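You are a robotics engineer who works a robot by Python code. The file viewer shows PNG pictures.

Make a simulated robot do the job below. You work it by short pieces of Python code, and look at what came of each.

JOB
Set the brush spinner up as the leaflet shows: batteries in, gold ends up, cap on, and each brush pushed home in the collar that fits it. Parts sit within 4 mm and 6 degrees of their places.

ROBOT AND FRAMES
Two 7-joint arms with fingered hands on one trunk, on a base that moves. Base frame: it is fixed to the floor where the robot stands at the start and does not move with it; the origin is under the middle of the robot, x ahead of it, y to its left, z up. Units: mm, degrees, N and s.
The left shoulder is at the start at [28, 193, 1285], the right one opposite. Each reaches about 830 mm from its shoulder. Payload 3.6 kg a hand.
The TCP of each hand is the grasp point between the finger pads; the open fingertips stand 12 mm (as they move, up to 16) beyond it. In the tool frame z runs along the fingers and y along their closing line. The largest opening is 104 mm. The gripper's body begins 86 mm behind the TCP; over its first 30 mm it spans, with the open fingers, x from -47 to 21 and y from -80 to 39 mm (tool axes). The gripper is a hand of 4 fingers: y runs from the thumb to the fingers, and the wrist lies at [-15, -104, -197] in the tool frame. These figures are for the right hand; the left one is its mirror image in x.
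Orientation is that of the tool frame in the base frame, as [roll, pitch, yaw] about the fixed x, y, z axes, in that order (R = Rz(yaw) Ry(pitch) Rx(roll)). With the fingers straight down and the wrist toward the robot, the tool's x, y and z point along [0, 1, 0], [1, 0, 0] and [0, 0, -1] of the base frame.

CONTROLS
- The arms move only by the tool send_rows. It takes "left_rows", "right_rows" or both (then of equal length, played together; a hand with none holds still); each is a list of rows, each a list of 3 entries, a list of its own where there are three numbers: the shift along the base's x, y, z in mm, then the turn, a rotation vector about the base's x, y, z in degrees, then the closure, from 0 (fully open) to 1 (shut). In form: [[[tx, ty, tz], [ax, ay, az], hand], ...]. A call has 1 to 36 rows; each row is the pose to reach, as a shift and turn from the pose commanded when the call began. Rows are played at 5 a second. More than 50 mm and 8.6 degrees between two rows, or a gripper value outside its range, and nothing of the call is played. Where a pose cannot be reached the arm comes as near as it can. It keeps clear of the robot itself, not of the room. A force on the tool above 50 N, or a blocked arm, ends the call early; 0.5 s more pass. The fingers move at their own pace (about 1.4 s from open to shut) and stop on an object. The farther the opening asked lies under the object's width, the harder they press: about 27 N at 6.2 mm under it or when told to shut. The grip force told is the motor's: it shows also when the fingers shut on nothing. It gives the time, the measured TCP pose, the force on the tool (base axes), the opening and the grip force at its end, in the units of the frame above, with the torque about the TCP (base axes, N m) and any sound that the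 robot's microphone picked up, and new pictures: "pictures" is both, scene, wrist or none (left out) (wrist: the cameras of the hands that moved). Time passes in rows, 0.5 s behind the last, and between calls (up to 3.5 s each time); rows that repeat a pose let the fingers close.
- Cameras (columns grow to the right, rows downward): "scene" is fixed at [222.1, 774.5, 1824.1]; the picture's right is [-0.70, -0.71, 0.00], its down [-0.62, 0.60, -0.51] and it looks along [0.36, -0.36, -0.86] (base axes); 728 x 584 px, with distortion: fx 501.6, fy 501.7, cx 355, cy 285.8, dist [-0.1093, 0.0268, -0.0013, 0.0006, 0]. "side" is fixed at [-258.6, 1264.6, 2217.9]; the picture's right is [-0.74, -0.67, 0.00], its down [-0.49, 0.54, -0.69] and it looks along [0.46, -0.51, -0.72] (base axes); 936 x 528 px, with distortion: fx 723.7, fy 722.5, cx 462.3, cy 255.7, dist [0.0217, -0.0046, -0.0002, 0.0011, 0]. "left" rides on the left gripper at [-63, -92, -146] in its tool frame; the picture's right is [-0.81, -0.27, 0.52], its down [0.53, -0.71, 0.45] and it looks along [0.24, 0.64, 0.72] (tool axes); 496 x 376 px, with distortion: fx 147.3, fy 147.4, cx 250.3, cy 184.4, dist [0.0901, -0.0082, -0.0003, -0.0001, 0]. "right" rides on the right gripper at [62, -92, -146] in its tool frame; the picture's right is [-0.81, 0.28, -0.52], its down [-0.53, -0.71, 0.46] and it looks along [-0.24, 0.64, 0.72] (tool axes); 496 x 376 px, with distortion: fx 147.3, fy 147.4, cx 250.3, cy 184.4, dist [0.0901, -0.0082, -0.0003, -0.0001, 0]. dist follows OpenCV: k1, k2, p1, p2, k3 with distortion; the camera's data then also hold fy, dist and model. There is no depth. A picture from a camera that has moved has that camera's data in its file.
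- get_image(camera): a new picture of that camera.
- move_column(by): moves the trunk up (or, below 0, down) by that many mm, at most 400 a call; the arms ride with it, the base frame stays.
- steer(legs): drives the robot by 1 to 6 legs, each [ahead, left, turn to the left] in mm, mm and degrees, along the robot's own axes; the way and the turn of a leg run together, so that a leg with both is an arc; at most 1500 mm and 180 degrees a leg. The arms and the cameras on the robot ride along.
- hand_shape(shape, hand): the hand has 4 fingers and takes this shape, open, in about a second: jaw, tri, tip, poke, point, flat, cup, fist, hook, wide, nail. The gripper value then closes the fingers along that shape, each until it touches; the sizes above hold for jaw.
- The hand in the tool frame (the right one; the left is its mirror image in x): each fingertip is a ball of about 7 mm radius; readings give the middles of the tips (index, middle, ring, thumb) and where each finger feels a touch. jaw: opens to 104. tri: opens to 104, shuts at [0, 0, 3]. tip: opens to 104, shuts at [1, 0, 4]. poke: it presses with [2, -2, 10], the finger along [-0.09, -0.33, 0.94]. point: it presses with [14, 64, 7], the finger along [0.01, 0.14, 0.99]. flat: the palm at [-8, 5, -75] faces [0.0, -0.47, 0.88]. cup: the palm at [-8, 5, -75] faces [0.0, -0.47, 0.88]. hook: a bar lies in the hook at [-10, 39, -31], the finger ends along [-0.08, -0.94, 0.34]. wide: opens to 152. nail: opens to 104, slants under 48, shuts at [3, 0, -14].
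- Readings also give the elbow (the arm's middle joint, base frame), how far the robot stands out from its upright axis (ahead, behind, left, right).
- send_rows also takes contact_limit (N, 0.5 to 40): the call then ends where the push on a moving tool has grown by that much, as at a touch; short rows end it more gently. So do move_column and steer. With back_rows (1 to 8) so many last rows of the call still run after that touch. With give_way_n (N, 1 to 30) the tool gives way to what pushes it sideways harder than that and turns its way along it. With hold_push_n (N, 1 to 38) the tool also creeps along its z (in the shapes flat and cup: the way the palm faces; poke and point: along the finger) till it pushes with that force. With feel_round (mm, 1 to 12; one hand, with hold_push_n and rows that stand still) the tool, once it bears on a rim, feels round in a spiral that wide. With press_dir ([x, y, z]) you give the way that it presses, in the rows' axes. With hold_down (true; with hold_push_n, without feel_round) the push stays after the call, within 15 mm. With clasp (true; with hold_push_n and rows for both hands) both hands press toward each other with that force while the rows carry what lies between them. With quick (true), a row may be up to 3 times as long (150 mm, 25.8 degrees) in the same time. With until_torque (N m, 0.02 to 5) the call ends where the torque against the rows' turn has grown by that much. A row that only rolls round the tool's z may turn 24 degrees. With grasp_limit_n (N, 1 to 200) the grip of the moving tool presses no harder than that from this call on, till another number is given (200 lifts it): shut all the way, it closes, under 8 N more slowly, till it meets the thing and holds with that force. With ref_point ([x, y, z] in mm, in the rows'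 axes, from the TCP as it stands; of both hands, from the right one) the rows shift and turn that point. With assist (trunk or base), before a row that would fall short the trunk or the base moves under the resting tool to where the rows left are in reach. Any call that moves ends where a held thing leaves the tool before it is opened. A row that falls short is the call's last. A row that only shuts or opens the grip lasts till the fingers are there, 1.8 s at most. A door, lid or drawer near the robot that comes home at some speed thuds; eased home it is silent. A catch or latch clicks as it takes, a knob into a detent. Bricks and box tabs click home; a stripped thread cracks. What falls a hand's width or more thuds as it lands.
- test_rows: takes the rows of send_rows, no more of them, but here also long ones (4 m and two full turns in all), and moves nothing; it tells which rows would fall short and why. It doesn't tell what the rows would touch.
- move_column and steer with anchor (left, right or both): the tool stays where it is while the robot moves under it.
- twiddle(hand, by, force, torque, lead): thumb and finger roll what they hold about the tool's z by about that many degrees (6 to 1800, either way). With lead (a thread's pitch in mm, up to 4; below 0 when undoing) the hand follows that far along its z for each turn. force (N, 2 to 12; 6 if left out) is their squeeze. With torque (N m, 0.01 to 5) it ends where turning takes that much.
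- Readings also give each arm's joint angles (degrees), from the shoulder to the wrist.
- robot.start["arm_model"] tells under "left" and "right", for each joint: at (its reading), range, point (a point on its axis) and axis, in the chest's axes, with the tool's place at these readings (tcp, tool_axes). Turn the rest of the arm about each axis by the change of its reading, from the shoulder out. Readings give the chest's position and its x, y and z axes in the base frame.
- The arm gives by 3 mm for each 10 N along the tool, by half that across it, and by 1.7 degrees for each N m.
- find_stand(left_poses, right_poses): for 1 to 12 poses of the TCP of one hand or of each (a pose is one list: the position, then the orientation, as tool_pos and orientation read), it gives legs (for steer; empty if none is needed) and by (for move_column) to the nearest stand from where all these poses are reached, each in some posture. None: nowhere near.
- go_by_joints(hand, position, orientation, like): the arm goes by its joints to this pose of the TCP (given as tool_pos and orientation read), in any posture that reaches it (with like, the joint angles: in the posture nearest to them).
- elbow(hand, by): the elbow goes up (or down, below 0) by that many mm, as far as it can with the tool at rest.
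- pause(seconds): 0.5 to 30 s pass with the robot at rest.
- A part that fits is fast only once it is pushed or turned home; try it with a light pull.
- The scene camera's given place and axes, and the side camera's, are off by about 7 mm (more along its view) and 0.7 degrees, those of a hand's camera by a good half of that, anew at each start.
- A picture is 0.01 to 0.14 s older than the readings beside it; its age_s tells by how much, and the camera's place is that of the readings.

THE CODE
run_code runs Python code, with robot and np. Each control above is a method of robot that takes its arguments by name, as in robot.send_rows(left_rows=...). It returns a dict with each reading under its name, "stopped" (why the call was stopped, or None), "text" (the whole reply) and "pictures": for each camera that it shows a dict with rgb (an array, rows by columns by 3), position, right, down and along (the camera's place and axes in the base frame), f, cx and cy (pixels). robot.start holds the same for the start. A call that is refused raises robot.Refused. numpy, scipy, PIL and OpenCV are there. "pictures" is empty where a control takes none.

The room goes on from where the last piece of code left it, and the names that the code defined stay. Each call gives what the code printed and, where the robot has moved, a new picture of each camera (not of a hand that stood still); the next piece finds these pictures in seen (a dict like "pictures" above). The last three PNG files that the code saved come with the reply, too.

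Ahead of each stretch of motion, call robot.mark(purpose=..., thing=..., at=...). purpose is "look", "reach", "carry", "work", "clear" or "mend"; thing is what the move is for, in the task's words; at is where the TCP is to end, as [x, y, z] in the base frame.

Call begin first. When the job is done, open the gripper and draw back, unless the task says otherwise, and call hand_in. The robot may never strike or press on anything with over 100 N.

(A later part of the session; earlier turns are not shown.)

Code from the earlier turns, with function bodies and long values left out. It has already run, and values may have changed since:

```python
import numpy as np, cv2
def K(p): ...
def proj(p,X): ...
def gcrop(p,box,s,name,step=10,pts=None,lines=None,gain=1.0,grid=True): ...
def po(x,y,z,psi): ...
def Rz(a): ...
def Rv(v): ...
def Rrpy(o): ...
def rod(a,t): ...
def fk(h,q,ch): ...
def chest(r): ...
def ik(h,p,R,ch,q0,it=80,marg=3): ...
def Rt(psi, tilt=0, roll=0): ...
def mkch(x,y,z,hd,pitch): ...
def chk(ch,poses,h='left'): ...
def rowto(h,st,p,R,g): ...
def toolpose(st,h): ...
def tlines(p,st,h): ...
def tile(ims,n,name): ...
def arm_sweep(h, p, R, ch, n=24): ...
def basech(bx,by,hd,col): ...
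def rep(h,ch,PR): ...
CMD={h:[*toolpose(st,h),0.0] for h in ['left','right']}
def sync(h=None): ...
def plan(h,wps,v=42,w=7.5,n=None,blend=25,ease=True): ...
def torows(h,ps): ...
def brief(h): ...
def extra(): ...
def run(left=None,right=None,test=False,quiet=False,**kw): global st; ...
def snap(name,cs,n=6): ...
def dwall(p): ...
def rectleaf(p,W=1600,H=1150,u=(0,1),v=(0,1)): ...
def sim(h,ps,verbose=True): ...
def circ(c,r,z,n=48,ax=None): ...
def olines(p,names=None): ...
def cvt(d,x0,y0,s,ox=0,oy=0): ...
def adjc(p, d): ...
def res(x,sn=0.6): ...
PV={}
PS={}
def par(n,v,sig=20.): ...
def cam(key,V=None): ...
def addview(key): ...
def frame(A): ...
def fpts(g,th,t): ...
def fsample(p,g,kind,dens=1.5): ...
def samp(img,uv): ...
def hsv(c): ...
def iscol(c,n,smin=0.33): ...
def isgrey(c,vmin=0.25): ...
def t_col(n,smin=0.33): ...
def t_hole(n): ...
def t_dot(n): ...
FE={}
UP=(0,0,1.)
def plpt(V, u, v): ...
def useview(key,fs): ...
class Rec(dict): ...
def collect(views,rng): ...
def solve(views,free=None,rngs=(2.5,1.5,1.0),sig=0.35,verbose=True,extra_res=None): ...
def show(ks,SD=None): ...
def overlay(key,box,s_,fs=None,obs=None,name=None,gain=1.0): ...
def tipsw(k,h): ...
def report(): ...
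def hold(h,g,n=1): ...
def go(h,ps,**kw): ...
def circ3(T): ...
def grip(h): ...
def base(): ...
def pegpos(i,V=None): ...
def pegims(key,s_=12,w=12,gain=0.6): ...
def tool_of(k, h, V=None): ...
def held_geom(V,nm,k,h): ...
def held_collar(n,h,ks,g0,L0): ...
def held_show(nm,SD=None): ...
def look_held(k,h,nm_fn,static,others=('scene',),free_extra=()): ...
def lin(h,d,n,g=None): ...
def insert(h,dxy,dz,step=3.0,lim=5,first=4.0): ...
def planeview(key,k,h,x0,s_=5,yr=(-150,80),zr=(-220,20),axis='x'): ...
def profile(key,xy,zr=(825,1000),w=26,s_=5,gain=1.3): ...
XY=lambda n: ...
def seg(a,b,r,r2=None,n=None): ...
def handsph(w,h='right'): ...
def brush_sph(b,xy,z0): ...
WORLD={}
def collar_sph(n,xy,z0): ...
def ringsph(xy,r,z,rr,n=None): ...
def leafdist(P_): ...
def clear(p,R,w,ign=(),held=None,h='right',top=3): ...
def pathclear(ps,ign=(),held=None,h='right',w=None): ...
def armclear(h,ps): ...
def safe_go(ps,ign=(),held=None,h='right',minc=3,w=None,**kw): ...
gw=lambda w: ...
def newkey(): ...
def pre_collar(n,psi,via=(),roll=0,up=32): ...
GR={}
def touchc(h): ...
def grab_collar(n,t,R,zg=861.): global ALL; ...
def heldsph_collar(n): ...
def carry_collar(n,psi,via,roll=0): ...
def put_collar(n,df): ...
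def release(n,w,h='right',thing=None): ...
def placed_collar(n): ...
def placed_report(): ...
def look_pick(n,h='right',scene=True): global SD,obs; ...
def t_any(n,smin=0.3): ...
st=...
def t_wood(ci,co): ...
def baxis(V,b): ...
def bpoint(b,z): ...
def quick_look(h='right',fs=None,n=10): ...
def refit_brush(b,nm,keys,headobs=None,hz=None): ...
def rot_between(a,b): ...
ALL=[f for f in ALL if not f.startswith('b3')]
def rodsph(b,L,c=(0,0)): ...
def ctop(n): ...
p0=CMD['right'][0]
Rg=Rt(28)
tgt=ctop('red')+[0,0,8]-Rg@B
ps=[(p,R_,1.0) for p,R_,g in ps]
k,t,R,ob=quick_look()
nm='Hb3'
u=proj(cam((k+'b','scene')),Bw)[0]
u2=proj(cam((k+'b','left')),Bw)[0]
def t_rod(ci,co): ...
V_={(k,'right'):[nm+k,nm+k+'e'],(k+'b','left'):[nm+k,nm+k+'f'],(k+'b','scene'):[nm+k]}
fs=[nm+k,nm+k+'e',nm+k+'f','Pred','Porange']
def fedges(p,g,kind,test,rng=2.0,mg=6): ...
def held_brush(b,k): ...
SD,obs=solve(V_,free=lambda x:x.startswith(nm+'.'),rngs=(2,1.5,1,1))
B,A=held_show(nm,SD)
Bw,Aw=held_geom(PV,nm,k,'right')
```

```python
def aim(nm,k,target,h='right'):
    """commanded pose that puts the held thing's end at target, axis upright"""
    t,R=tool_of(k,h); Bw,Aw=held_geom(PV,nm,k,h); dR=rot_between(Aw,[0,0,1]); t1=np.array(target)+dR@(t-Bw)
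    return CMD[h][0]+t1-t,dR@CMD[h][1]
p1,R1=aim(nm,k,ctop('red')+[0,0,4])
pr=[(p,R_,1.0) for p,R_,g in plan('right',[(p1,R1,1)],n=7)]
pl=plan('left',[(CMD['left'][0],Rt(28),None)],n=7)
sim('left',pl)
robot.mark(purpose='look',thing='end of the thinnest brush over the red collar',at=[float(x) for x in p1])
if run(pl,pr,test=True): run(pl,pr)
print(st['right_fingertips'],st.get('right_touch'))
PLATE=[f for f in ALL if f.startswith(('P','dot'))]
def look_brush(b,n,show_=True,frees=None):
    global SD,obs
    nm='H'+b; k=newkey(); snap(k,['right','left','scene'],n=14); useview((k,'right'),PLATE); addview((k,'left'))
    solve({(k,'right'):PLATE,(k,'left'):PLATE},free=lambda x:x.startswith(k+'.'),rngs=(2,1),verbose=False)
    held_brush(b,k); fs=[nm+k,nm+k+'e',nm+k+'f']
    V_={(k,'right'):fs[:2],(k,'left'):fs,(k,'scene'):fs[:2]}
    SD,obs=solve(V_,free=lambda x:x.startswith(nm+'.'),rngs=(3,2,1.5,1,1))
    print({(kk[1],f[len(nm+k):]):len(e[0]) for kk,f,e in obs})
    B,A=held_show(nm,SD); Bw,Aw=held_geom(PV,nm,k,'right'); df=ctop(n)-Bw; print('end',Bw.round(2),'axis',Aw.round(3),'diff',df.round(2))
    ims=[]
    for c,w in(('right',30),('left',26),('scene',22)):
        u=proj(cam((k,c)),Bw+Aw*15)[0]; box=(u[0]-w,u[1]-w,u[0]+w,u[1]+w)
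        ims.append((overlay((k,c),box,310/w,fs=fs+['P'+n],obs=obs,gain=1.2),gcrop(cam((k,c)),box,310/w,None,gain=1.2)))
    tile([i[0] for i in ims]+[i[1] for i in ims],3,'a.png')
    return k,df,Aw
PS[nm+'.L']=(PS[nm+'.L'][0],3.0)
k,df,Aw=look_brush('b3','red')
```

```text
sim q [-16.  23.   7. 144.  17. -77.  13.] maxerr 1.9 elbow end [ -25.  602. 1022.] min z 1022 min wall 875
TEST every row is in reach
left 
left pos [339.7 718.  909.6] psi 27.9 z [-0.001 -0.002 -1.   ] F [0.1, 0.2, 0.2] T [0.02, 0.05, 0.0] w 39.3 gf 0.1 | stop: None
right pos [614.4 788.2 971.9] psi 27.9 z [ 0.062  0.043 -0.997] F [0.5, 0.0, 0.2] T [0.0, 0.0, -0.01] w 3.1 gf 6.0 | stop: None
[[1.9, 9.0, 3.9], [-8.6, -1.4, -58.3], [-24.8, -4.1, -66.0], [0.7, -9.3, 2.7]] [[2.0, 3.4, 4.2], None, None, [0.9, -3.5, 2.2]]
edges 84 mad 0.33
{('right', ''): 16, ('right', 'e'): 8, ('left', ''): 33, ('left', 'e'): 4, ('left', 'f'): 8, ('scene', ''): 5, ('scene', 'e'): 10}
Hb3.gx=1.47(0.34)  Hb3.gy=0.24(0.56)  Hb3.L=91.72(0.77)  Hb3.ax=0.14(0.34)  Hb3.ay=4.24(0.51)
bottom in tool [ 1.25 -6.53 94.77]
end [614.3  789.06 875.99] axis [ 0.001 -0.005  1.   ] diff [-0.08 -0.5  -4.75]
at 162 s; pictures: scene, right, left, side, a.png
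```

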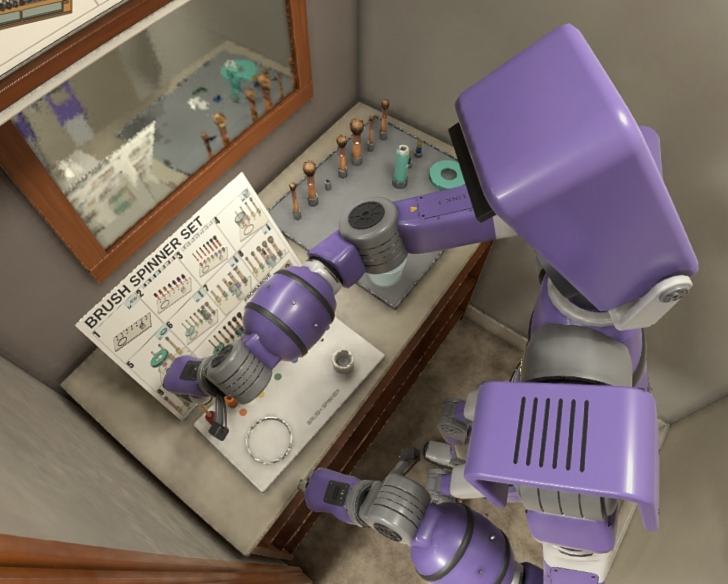

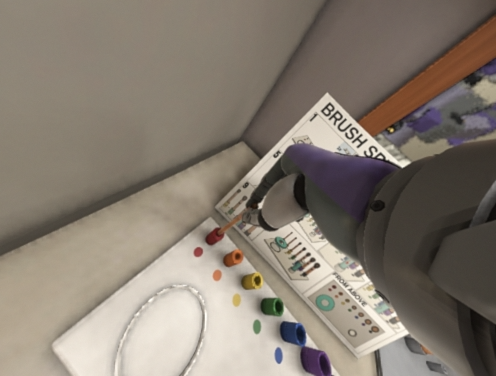

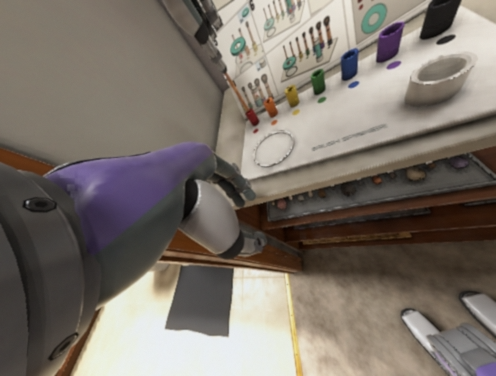

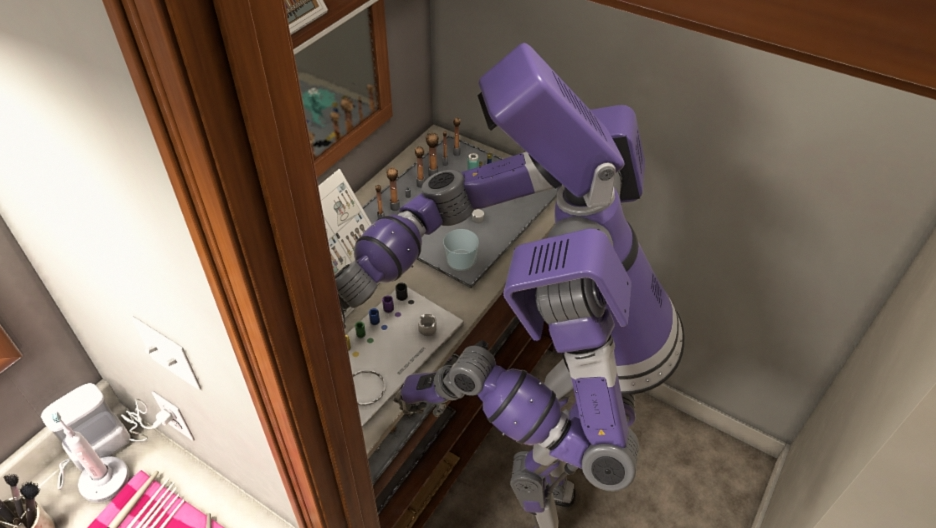

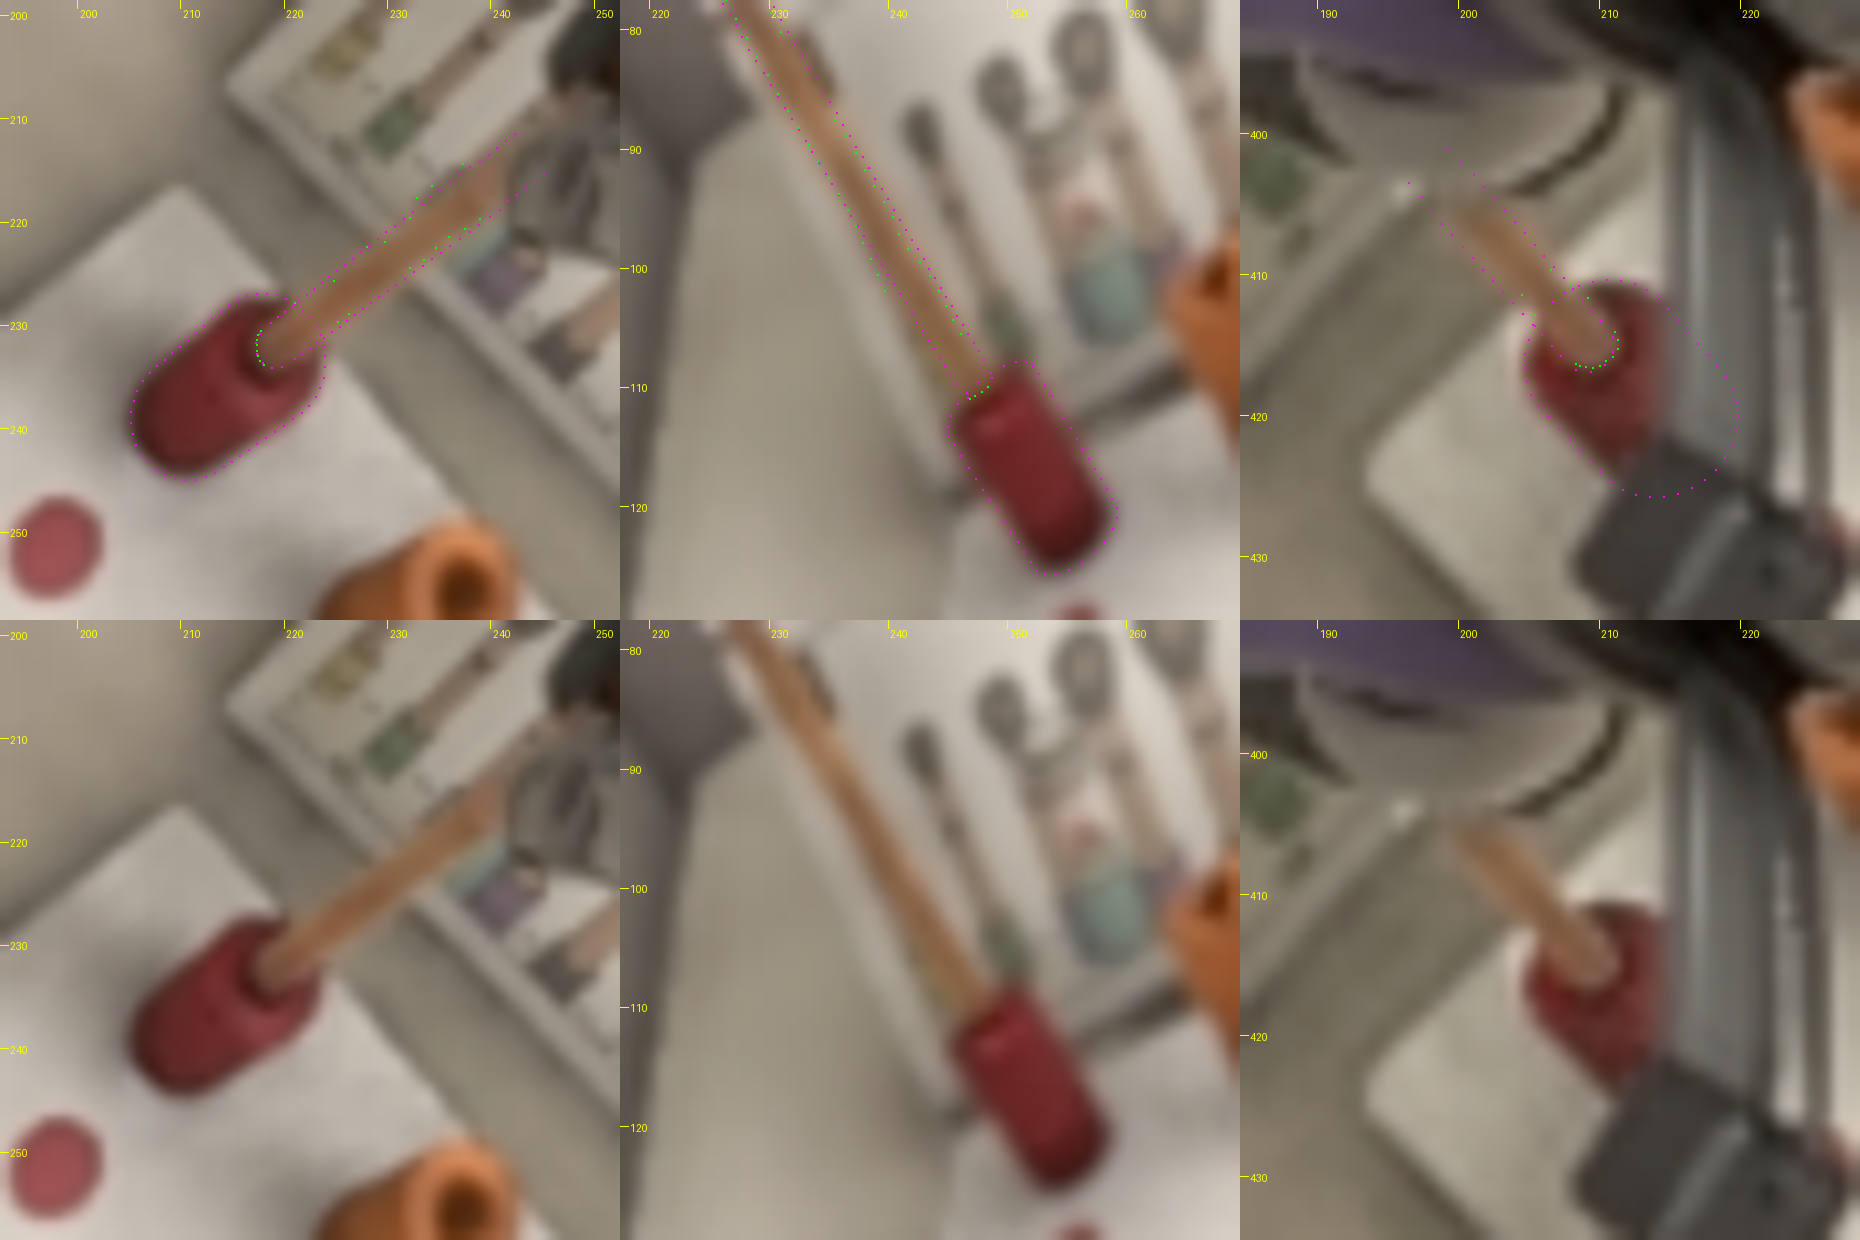

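```python
robot.mark(purpose='work',thing='thinnest brush into the red collar',at=[614,788,944])
zs=st['right_tool_pos'][2]
insert('right',(0,-0.4),34,step=2.5,lim=3,first=1.5); print(st['right_fingertips'],st.get('right_touch'))
print('depth in collar %.1f'%(zs-st['right_tool_pos'][2]+df[2]))
```

```text
right pos [613.9 787.3 948.3] psi 27.9 z [ 0.062  0.043 -0.997] F [0.2, 1.1, 0.8] T [0.01, 0.04, 0.01] w 3.1 gf 5.8 | stop: stopped in row 12 (right hand): the force on the tool changed by as much as was asked; the commanded pose now lies on the row's line, as far along as the tool got
   {'heard': 'snap', 'stopped in row 12 (right hand)': "the force on the tool changed by as much as was asked; the commanded pose now lies on the row's line, as far along as the tool got"}
went down 23.6
[[1.9, 9.0, 3.9], [-8.6, -1.4, -58.3], [-24.8, -4.1, -66.0], [0.7, -9.3, 2.7]] [[2.8, 4.2, 4.4], None, None, [0.9, -2.9, 3.1]]
depth in collar 18.8
at 165 s; pictures: scene, right, side
```

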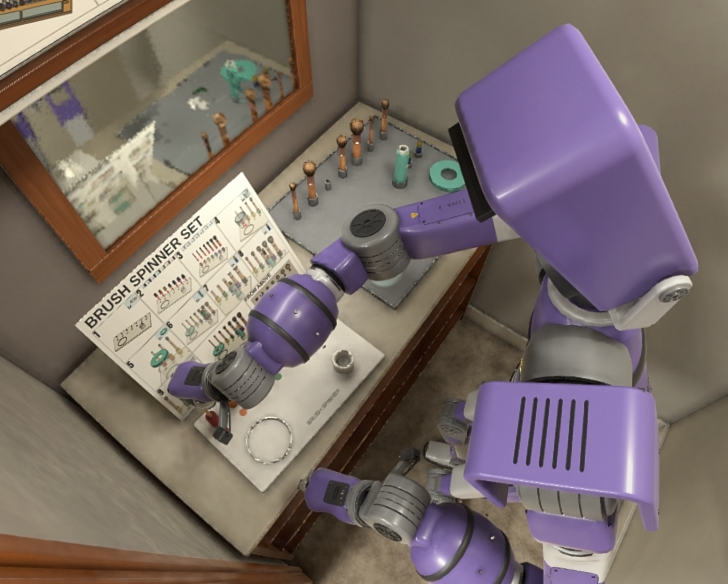

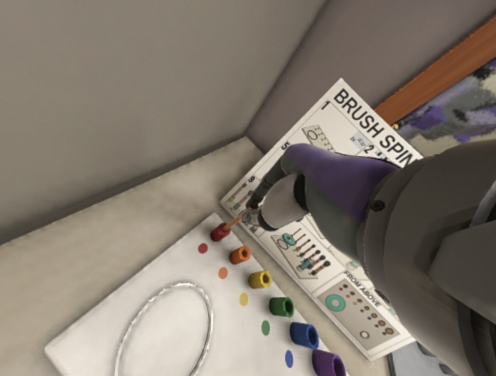

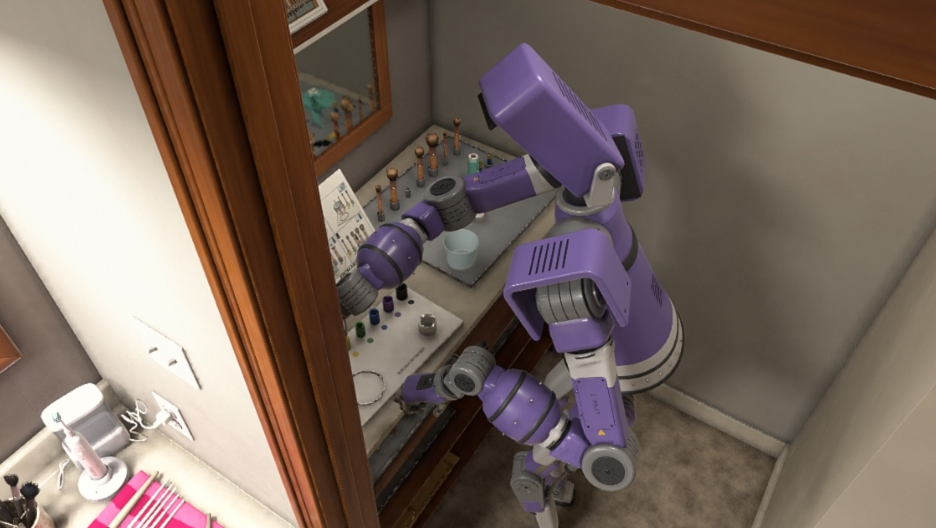

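```python
z1=st['right_tool_pos'][2]
go('right',hold('right',1.0,4),hold_push_n=6); print('sank',z1-st['right_tool_pos'][2],st['right_fingertips'],st.get('right_touch'))
def collar_dz(n,k,cs=('right','left','scene')):
    nm='Q'+n+k; P_='P'+n
    par(nm+'.x',PV[P_+'.x'],0.7);par(nm+'.y',PV[P_+'.y'],0.7);par(nm+'.dz',0.9,5)
    FE[nm]=dict(FE[P_],fn=lambda V:((V[nm+'.x'],V[nm+'.y'],V['zp']+V[nm+'.dz']),UP,V[n+'.r'],0,V[n+'.r'],V['hc']))
    oth=[f for f in PLATE if f!=P_]
    for c in cs: addview((k,c))
    solve({(k,c):oth for c in cs if c!='scene'},free=lambda x:x.startswith(k+'.'),rngs=(2,1),verbose=False)
    SD,ob=solve({(k,c):[nm] for c in cs},free=lambda x:x.startswith(nm+'.'),rngs=(3,2,1),verbose=False); show([nm+'.x',nm+'.y',nm+'.dz'],SD); return ob
k=newkey(); snap(k,['right','left','scene'],n=10); collar_dz('red',k); ka=k
zp_=st['right_tool_pos'][2]
go('right',lin('right',(0,0,7.5),3)); print('rose',st['right_tool_pos'][2]-zp_,st['right_fingertips'],st.get('right_touch'))
k=newkey(); snap(k,['right','left','scene'],n=10); collar_dz('red',k)
tile([overlay((kk,'left'),(225,85,280,135),14,fs=['Pred','Porange']) for kk in(ka,k)],2,'a.png')
```

```text
right pos [613.4 788.  947.5] psi 27.7 z [ 0.064  0.043 -0.997] F [0.4, 0.3, 4.9] T [0.04, 0.02, 0.01] w 3.4 gf 5.8 | stop: None
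   {'left_mean force': [-0.19, -0.22, 0.05]}
sank 0.7999999999999545 [[1.9, 9.0, 3.9], [-8.6, -1.4, -58.3], [-24.8, -4.1, -66.0], [1.1, -8.0, 2.6]] [[1.7, 4.5, 3.3], None, None, [0.9, -2.4, 3.4]]
Qreds34.x=614.09(0.43)  Qreds34.y=788.52(0.18)  Qreds34.dz=0.85(0.79)
right pos [613.3 788.2 951.2] psi 27.9 z [ 0.063  0.041 -0.997] F [1.0, -0.3, -0.6] T [0.01, 0.01, -0.03] w 3.2 gf 6.0 | stop: None
rose 3.7000000000000455 [[1.9, 9.0, 3.9], [-8.6, -1.4, -58.3], [-24.8, -4.1, -66.0], [1.0, -8.3, 3.1]] [[1.9, 4.3, 3.8], None, None, [0.7, -3.2, 3.4]]
Qreds35.x=614.03(0.44)  Qreds35.y=788.47(0.18)  Qreds35.dz=3.50(0.80)
at 167 s; pictures: scene, right, side, a.png
```

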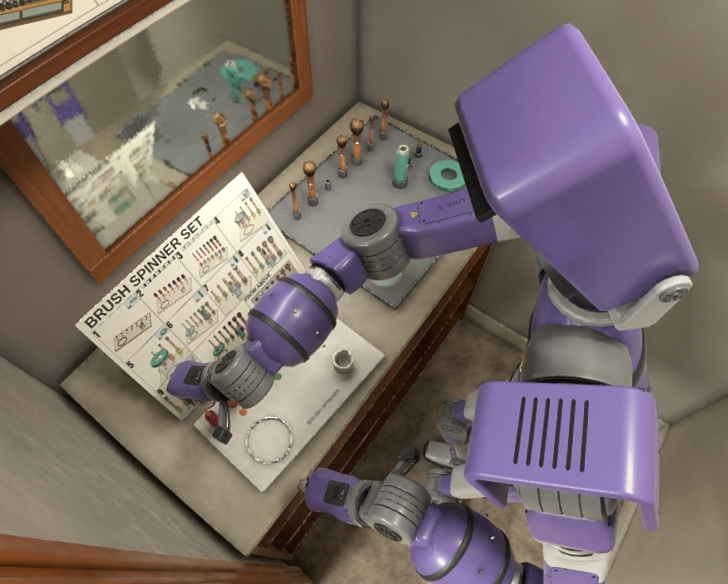

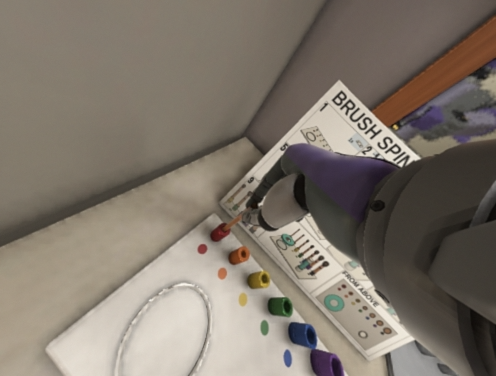

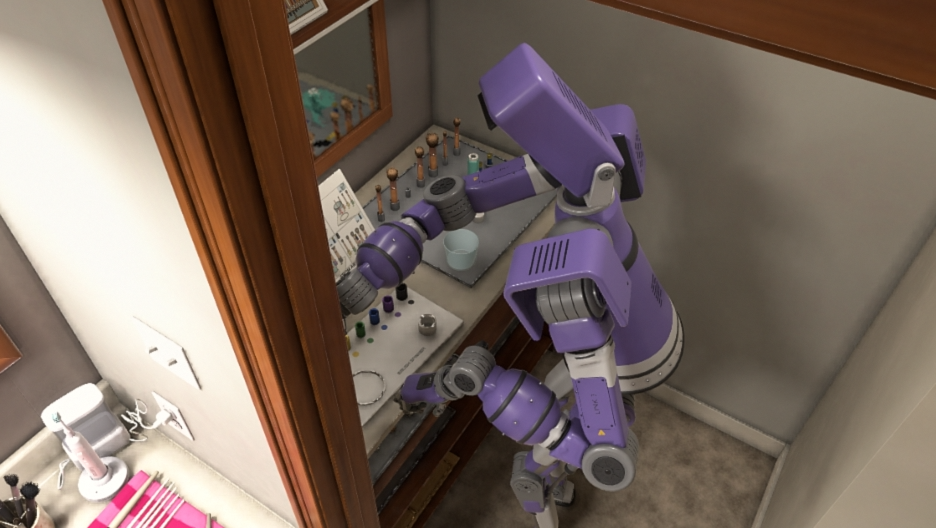

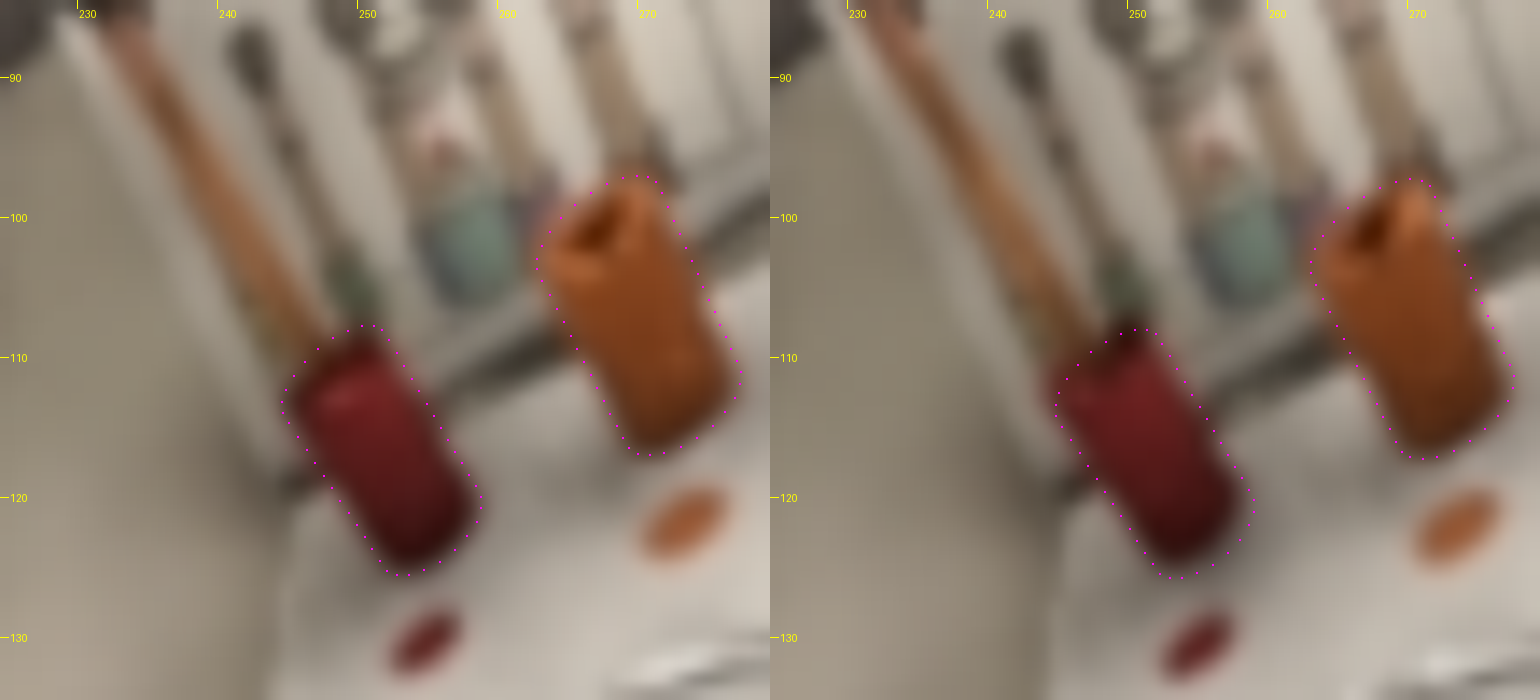

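```python
go('right',lin('right',(0,0,-5.0),2)); sync('right')
def placed_brush(b,n):
    WORLD['p_'+b]=brush_sph(b,ctop(n)[:2],ctop(n)[2]-20+1.5)
p0=release('red',24,thing='thinnest brush'); placed_brush('b3','red'); print(st['right_fingertips'],st.get('right_touch'))
NAME=dict(b3='thinnest brush (for the red collar)',b6='second brush (for the orange collar)',b1='third brush (for the yellow collar)',b7='fourth brush (for the green collar)',b4='fifth brush (for the blue collar)',b2='sixth brush (for the purple collar)',b5='thickest brush (for the black collar)')
PC=np.array([0.3,-0.6,0]); R=Rt(3); G=bpoint('b6',932)-R@PC; g=0.76
robot.mark(purpose='reach',thing=NAME['b6'],at=[float(x) for x in G])
ps=plan('right',[(p0+[0,0,50],None,g),((690,520,995),Rt(12),g),((850,130,1005),R,g),(G+[-6,2,70],R,g),(G+[0,0,40],R,g),(G,R,g)],blend=20)
safe_go(ps,ign=('p_b3','b6'))
k,t,R,ob=quick_look(); e=R.T@(bpoint('b6',t[2]-3.5)-t); print('brush in tool',e.round(2),t.round(2),st['right_fingertips'])
overlay((k,'right'),(200,170,300,260),11,obs=ob,gain=1.3,name='a.png')
```

```text
right pos [613.7 787.  948.2] psi 27.9 z [ 0.063  0.041 -0.997] F [0.6, -0.7, 0.3] T [0.04, 0.03, -0.02] w 3.9 gf 5.5 | stop: None
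[[0.6, 18.9, 4.1], [-8.9, -3.1, -48.5], [-24.2, -6.9, -56.4], [-0.5, -20.7, 2.6]] None
clearance [(13.4, 20, 'index', 'b5'), (17.7, 24, 'ring', 'b7'), (38.2, 19, 'index', 'b4'), (55.3, 11, 'index', 'leaflet')]
arm (88, 22, 'wall') ikerr 0.0 q [ 69.  76. -76.  57.  88. -32.  10.]
right pos [923.   33.2 932.1] psi 3.0 z [ 0.003  0.002 -1.   ] F [-0.1, 0.0, -0.4] T [-0.01, 0.0, 0.02] w 24.8 gf 0.1 | stop: None
edges 150 mad 0.15
brush in tool [0.87 0.61 3.5 ] [923.42  33.56 931.22] [[-0.1, 17.9, 3.7], [-8.9, -3.1, -48.5], [-25.4, -7.3, -54.7], [-0.5, -20.7, 2.6]]
at 175 s; pictures: scene, right, side, a.png
```

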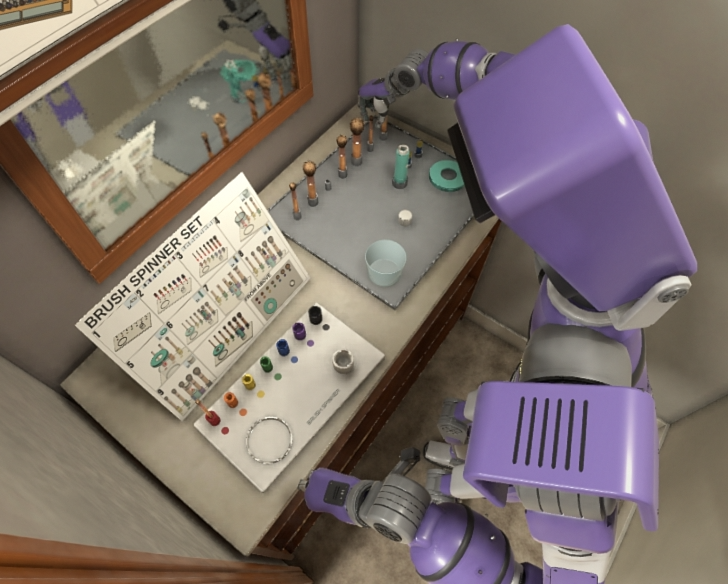

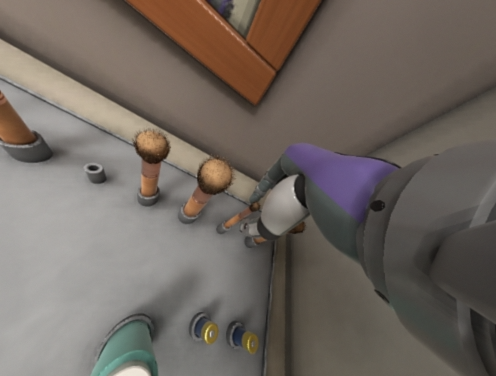

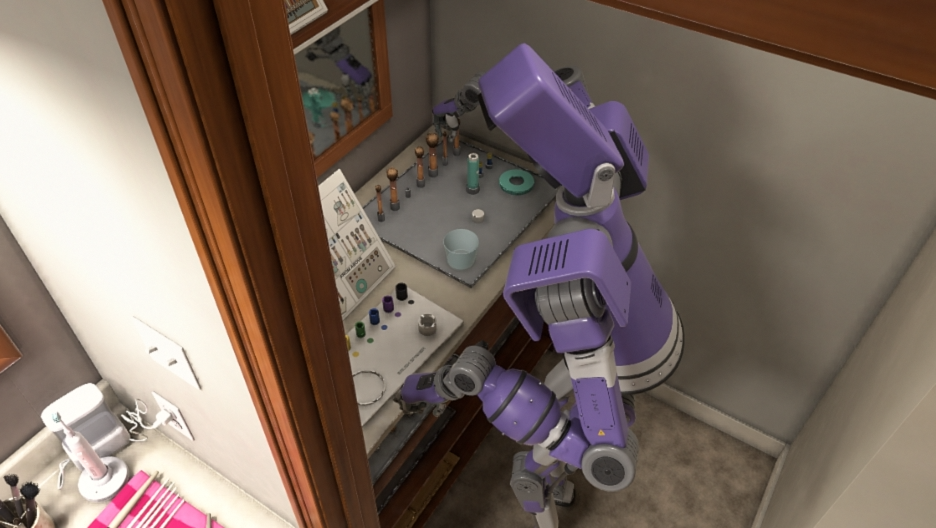

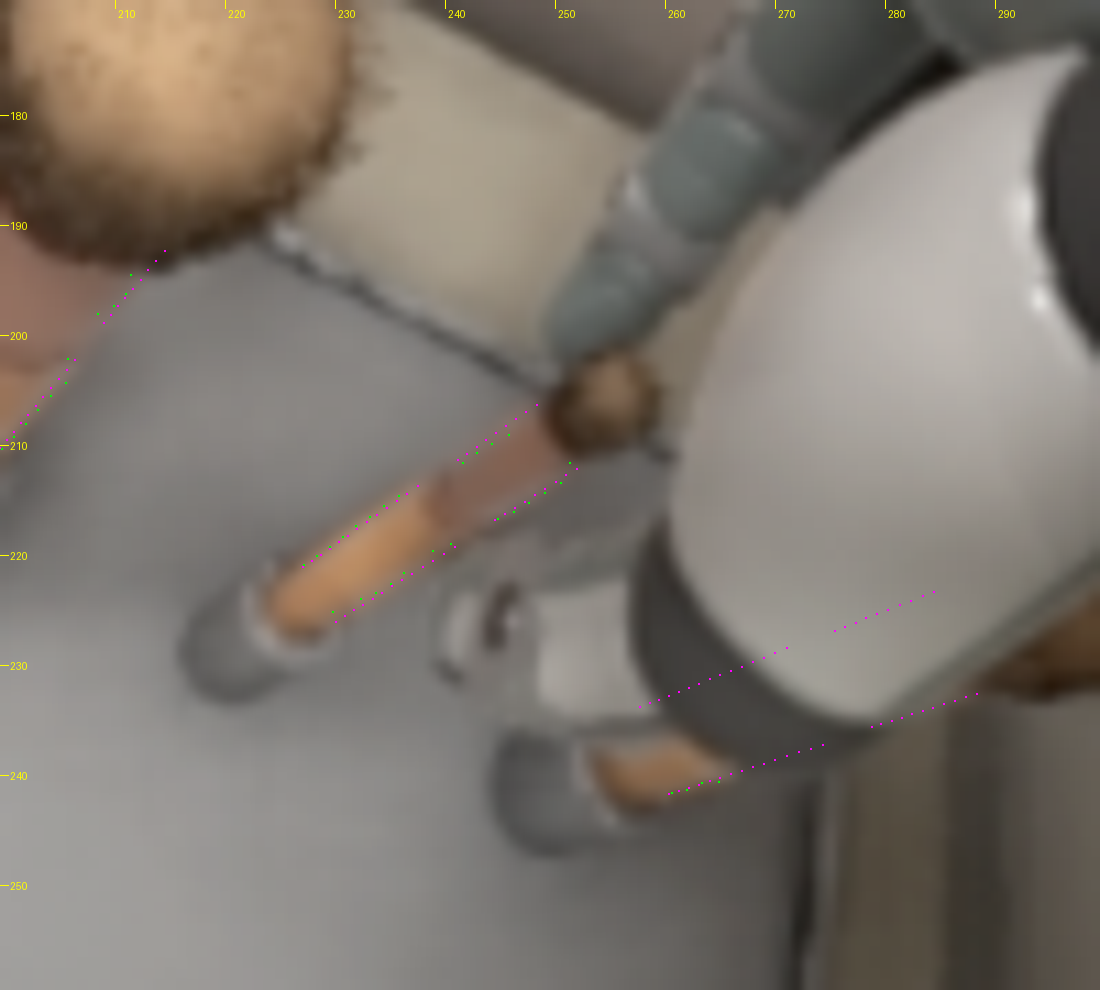

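```python
def pinch_brush(b,e,t,R,PC,f,tol=(0.5,1.0)):
    global ALL
    de=np.r_[e[:2]-PC[:2],0]; ps=[]
    if abs(de[0])>tol[0] or abs(de[1])>tol[1]: ps=lin('right',R@de,1)
    ps=ps+[((ps[-1][0] if ps else CMD['right'][0]),CMD['right'][1],1.0)]
    go('right',ps,grasp_limit_n=f); T=st.get('right_touch'); print(st['right_fingertips'],T)
    if not T or T[0] is None or T[3] is None: raise RuntimeError('no grip')
    if st['right_shape']=='tip':
        c=(np.array(T[0])+T[3])[:2]/2
        if abs(T[0][0]-T[3][0])>3: raise RuntimeError('askew')
    else: c=touchc('right'); grip('right')
    ALL=[x for x in ALL if x not in(b,b+'f')]; WORLD.pop(b,None)
    GR[b]=dict(c=c,L=t[2]-3.3-PV['zt']-0.4,A=R.T@[0,0,1.])
def carry_brush(b,n,psi,via,ay=None,gap=7,w=None,ign=()):
    nm='H'+b; G_=GR[b]; A=G_['A'].copy()
    if ay is not None: A[1]=np.sin(np.radians(ay)); A/=np.linalg.norm(A)
    R0=Rt(psi); Rg=rot_between(R0@A,[0,0,1])@R0; B=np.r_[G_['c'],3.3]-A*G_['L']
    tgt=ctop(n)+[0,0,gap]-Rg@B; p0=CMD['right'][0]
    robot.mark(purpose='carry',thing=NAME[b],at=[float(x) for x in tgt-[0,0,gap+20]])
    ps=plan('right',[(p0+[0,0,55],None,1)]+[(p,Rz(a-psi)@Rg,1) for p,a in via]+[(tgt+[0,0,24],Rg,1),(tgt,Rg,1)],v=38,blend=20)
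    ps=[(p,R_,1.0) for p,R_,g in ps]
    hs=seg(B+A*PV[b+'.r'],np.r_[G_['c'],0],PV[b+'.r'])
    safe_go(ps,held=hs,ign=('held:hold_'+b,)+tuple(ign),w=w or 2*PV[b+'.r'])
    T=st.get('right_touch'); print(st['right_fingertips'],T)
    c=(np.array(T[0])+T[3])[:2]/2 if st['right_shape']=='tip' else touchc('right')
    par(nm+'.gx',c[0],0.7);par(nm+'.gy',c[1]-0.5,0.7);par(nm+'.L',G_['L'],1.0);par(nm+'.ax',57.3*A[0],4);par(nm+'.ay',57.3*A[1],4)
    return look_brush(b,n)
pinch_brush('b6',e,t,R,np.array([0.2,-0.4,0]),6)
k,df,Aw=carry_brush('b6','orange',25,[((860,70,1010),3),((835,200,1010),5),((725,430,1008),12),((640,670,1003),23)],ay=3.7)
```

```text
right pos [924.3  34.3 933.9] psi 3.0 z [ 0.005  0.002 -1.   ] F [-0.2, 0.4, 1.5] T [0.02, -0.02, -0.03] w 2.1 gf 5.9 | stop: None
[[0.8, 6.9, 4.9], [-8.8, -4.3, -50.6], [-24.8, -7.4, -58.6], [0.1, -12.6, 2.9]] [[0.3, 3.5, 5.6], None, None, [-1.0, -5.9, 3.6]]
clearance [(8.7, 24, 'held', 'orange'), (21.0, 0, 'ring', 'b7'), (21.6, 2, 'index', 'b5'), (33.4, 22, 'held', 'yellow')]
arm (83, 4, 'wall') ikerr 0.0 q [ 84.  -1. -86.  75.  29. -83.  83.]
right pos [619.  739.1 978.4] psi 24.9 z [ 0.064  0.036 -0.997] F [-1.0, -0.2, -0.3] T [0.0, 0.0, 0.0] w 2.6 gf 5.8 | stop: None
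[[2.4, 7.1, 4.9], [-8.7, -0.9, -58.8], [-25.0, -4.8, -66.2], [2.0, -11.4, 3.5]] [[0.3, 2.9, 3.9], None, None, [1.0, -6.1, 3.2]]
edges 69 mad 0.23
{('right', ''): 15, ('left', ''): 40, ('left', 'f'): 11, ('scene', ''): 3}
Hb6.gx=-0.00(0.33)  Hb6.gy=-2.15(0.63)  Hb6.L=94.32(1.00)  Hb6.ax=-1.77(0.47)  Hb6.ay=3.48(0.94)
bottom in tool [ 2.91 -7.86 97.4 ]
end [617.15 741.18 878.46] axis [ 0.006 -0.037  0.999] diff [ 1.77 -2.26 -7.23]
at 182 s; pictures: scene, right, side, a.png
```

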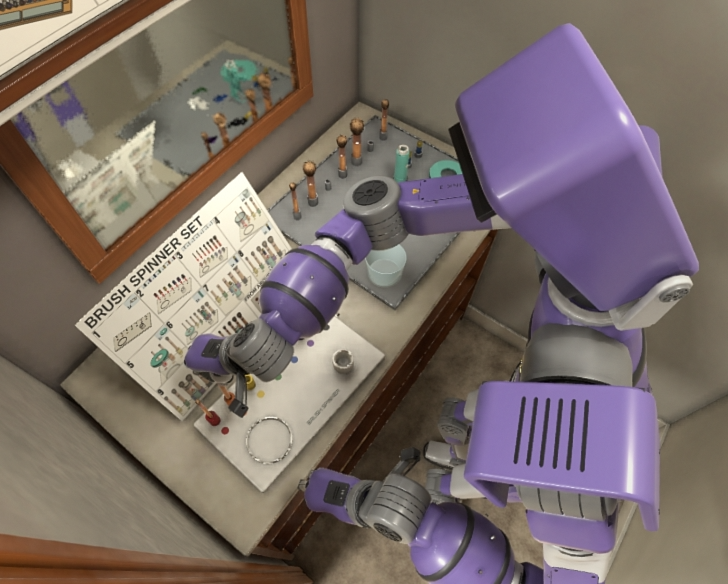

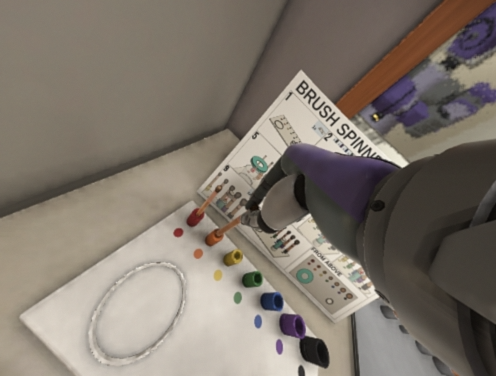

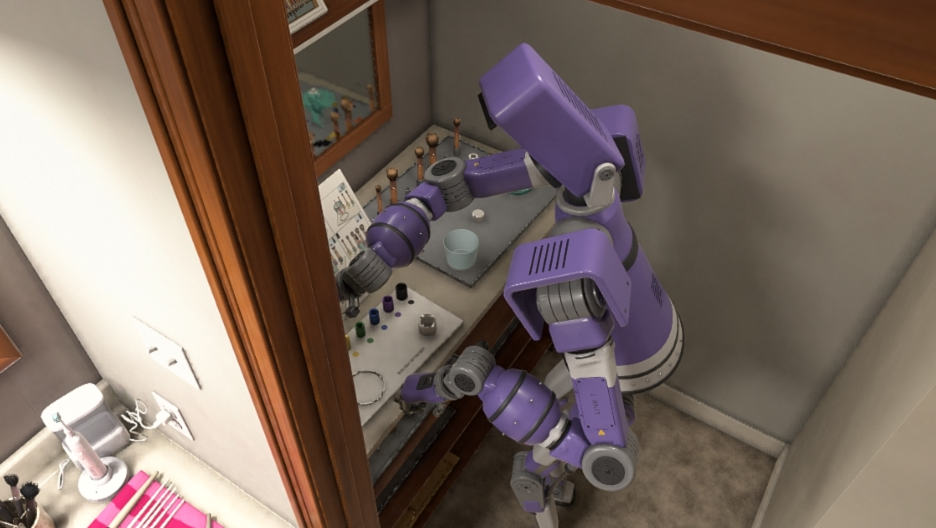

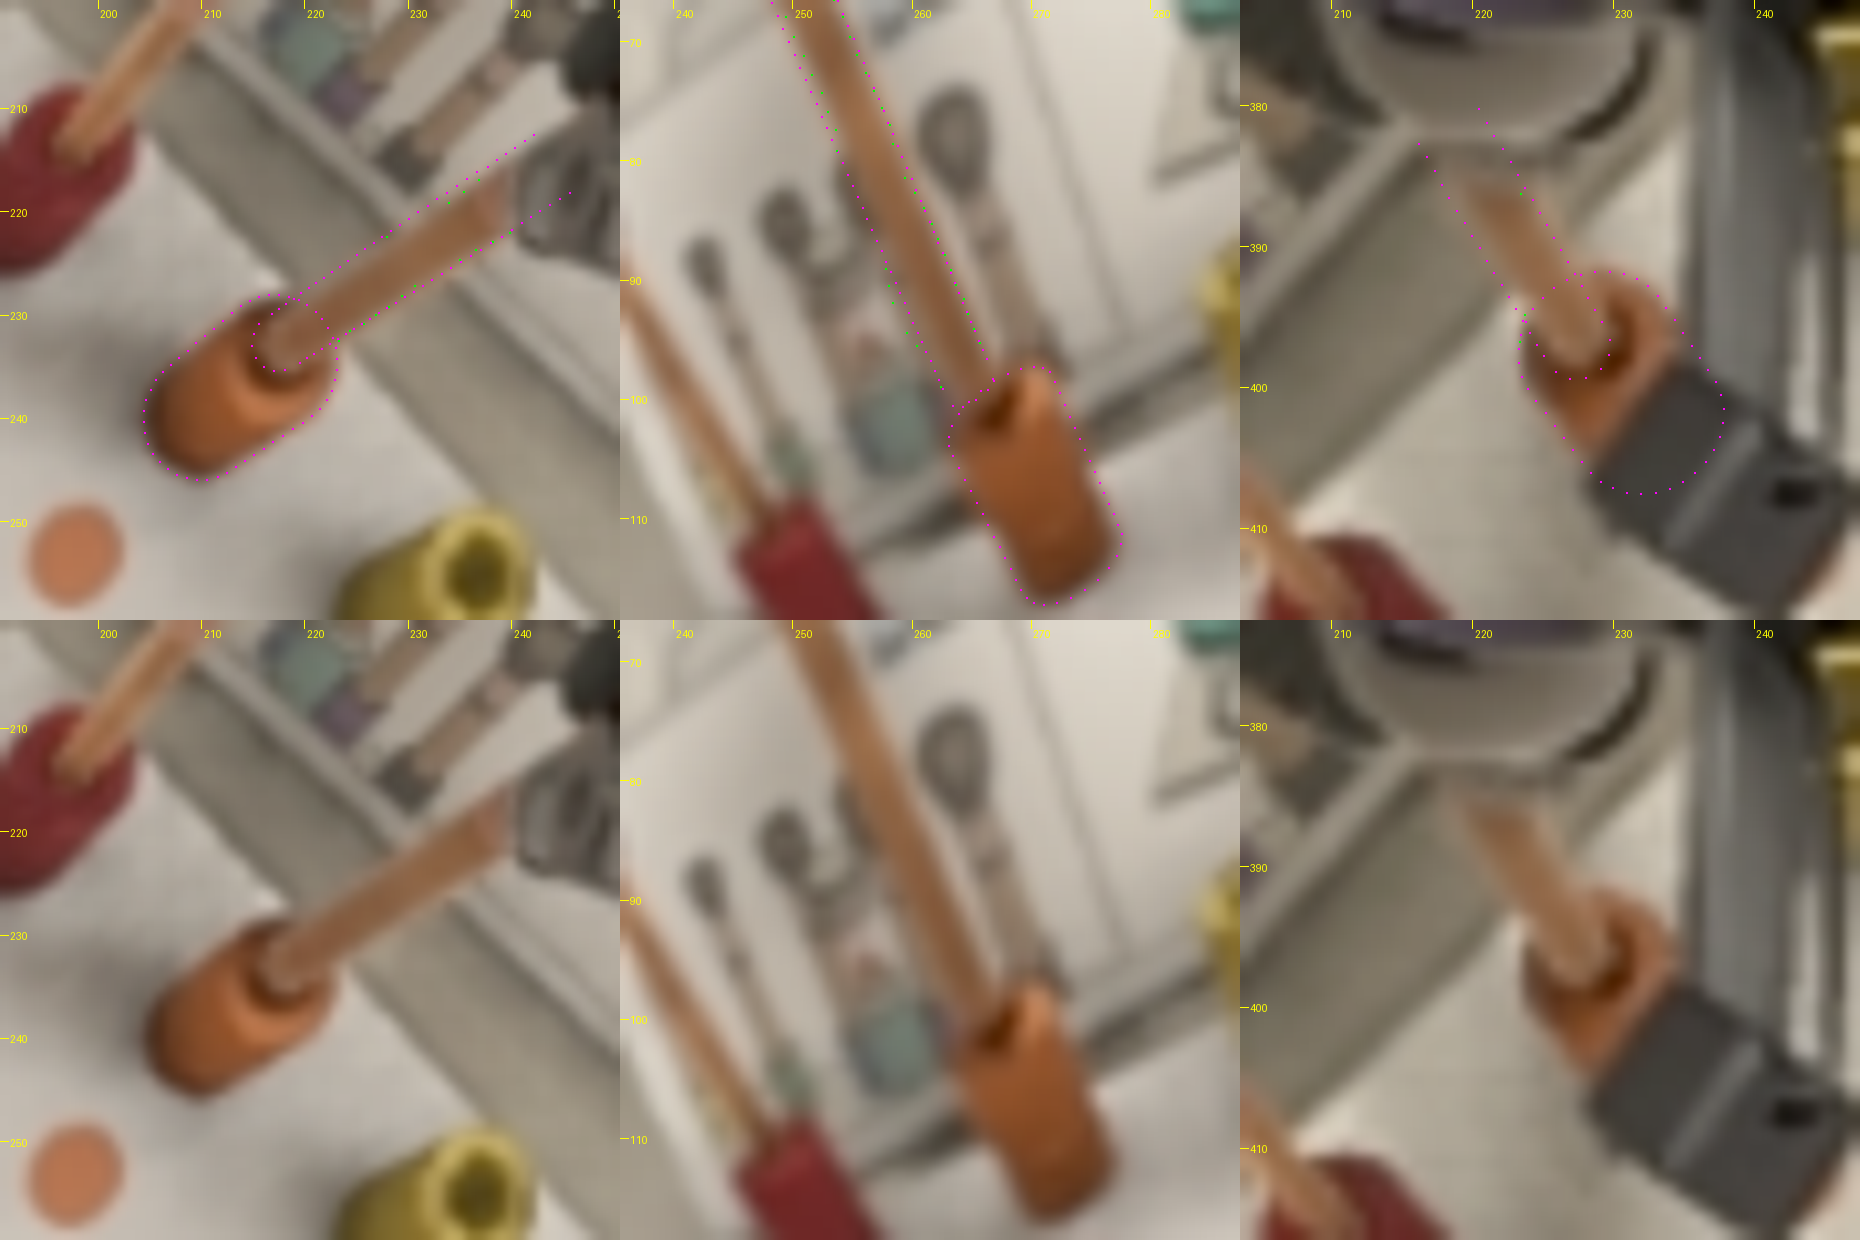

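```python
def t_end(ci,co):
    h,s_,v=hsv(ci); return (h>8)&(h<42)&(s_>0.25)
def held_brush(b,k):
    nm='H'+b
    if nm+'.dr' not in PV: par(nm+'.dr',0.3,0.3)
    FE[nm+k]=dict(fn=lambda V:(*held_geom(V,nm,k,'right'),V[b+'.r']-V[nm+'.dr']*0.5,6,V[b+'.r'],72),kind='s',test=t_rod)
    FE[nm+k+'f']=dict(fn=lambda V:(*held_geom(V,nm,k,'right'),V[b+'.rf'],72,V[b+'.rf'],max(73,V[nm+'.L']-8)),kind='s',test=t_rod)
    FE[nm+k+'e']=dict(fn=lambda V:(*held_geom(V,nm,k,'right'),V[b+'.r']-V[nm+'.dr'],0,V[b+'.r']-V[nm+'.dr'],70),kind='b!',test=t_end)
    return nm
def fit_brush(b,n,k):
    global SD,obs
    nm=held_brush(b,k); fs=[nm+k,nm+k+'e',nm+k+'f']
    solve({(k,'right'):fs[:1],(k,'left'):[fs[0],fs[2]],(k,'scene'):fs[:1]},free=lambda x:x.startswith(nm+'.'),rngs=(3,2,1.5),verbose=False)
    SD,obs=solve({(k,'right'):fs[:2],(k,'left'):[fs[0],fs[2]],(k,'scene'):fs[:2]},free=lambda x:x.startswith(nm+'.'),rngs=(2,1.5,1,1))
    print({(kk[1],f[len(nm+k):]):len(e[0]) for kk,f,e in obs},'dr %.2f'%PV[nm+'.dr'])
    B,A=held_show(nm,SD); Bw,Aw=held_geom(PV,nm,k,'right'); df=ctop(n)-Bw; print('end',Bw.round(2),'axis',Aw.round(3),'diff',df.round(2))
    ims=[]
    for c,w in(('right',24),('left',26),('scene',18)):
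        u=proj(cam((k,c)),Bw+Aw*12)[0]; box=(u[0]-w,u[1]-w,u[0]+w,u[1]+w)
        ims.append((overlay((k,c),box,300/w,fs=fs+['P'+n],obs=obs,gain=1.2),gcrop(cam((k,c)),box,300/w,None,gain=1.2)))
    tile([i[0] for i in ims]+[i[1] for i in ims],3,'a.png')
    return k,df,Aw
def look_brush(b,n):
    k=newkey(); snap(k,['right','left','scene'],n=14); useview((k,'right'),PLATE); addview((k,'left'))
    solve({(k,'right'):PLATE,(k,'left'):PLATE},free=lambda x:x.startswith(k+'.'),rngs=(2,1),verbose=False)
    return fit_brush(b,n,k)
k,df,Aw=fit_brush('b6','orange',k)
```

```text
edges 92 mad 0.25
{('right', ''): 18, ('right', 'e'): 14, ('left', ''): 35, ('left', 'f'): 10, ('scene', ''): 3, ('scene', 'e'): 12} dr 0.48
Hb6.gx=0.34(0.31)  Hb6.gy=-1.97(0.62)  Hb6.L=94.20(0.95)  Hb6.ax=-0.75(0.34)  Hb6.ay=3.28(0.53)
bottom in tool [ 1.57 -7.36 97.34]
end [618.17 740.16 878.55] axis [-0.005 -0.022  1.   ] diff [ 0.76 -1.25 -7.32]
at 182 s; pictures: a.png
```

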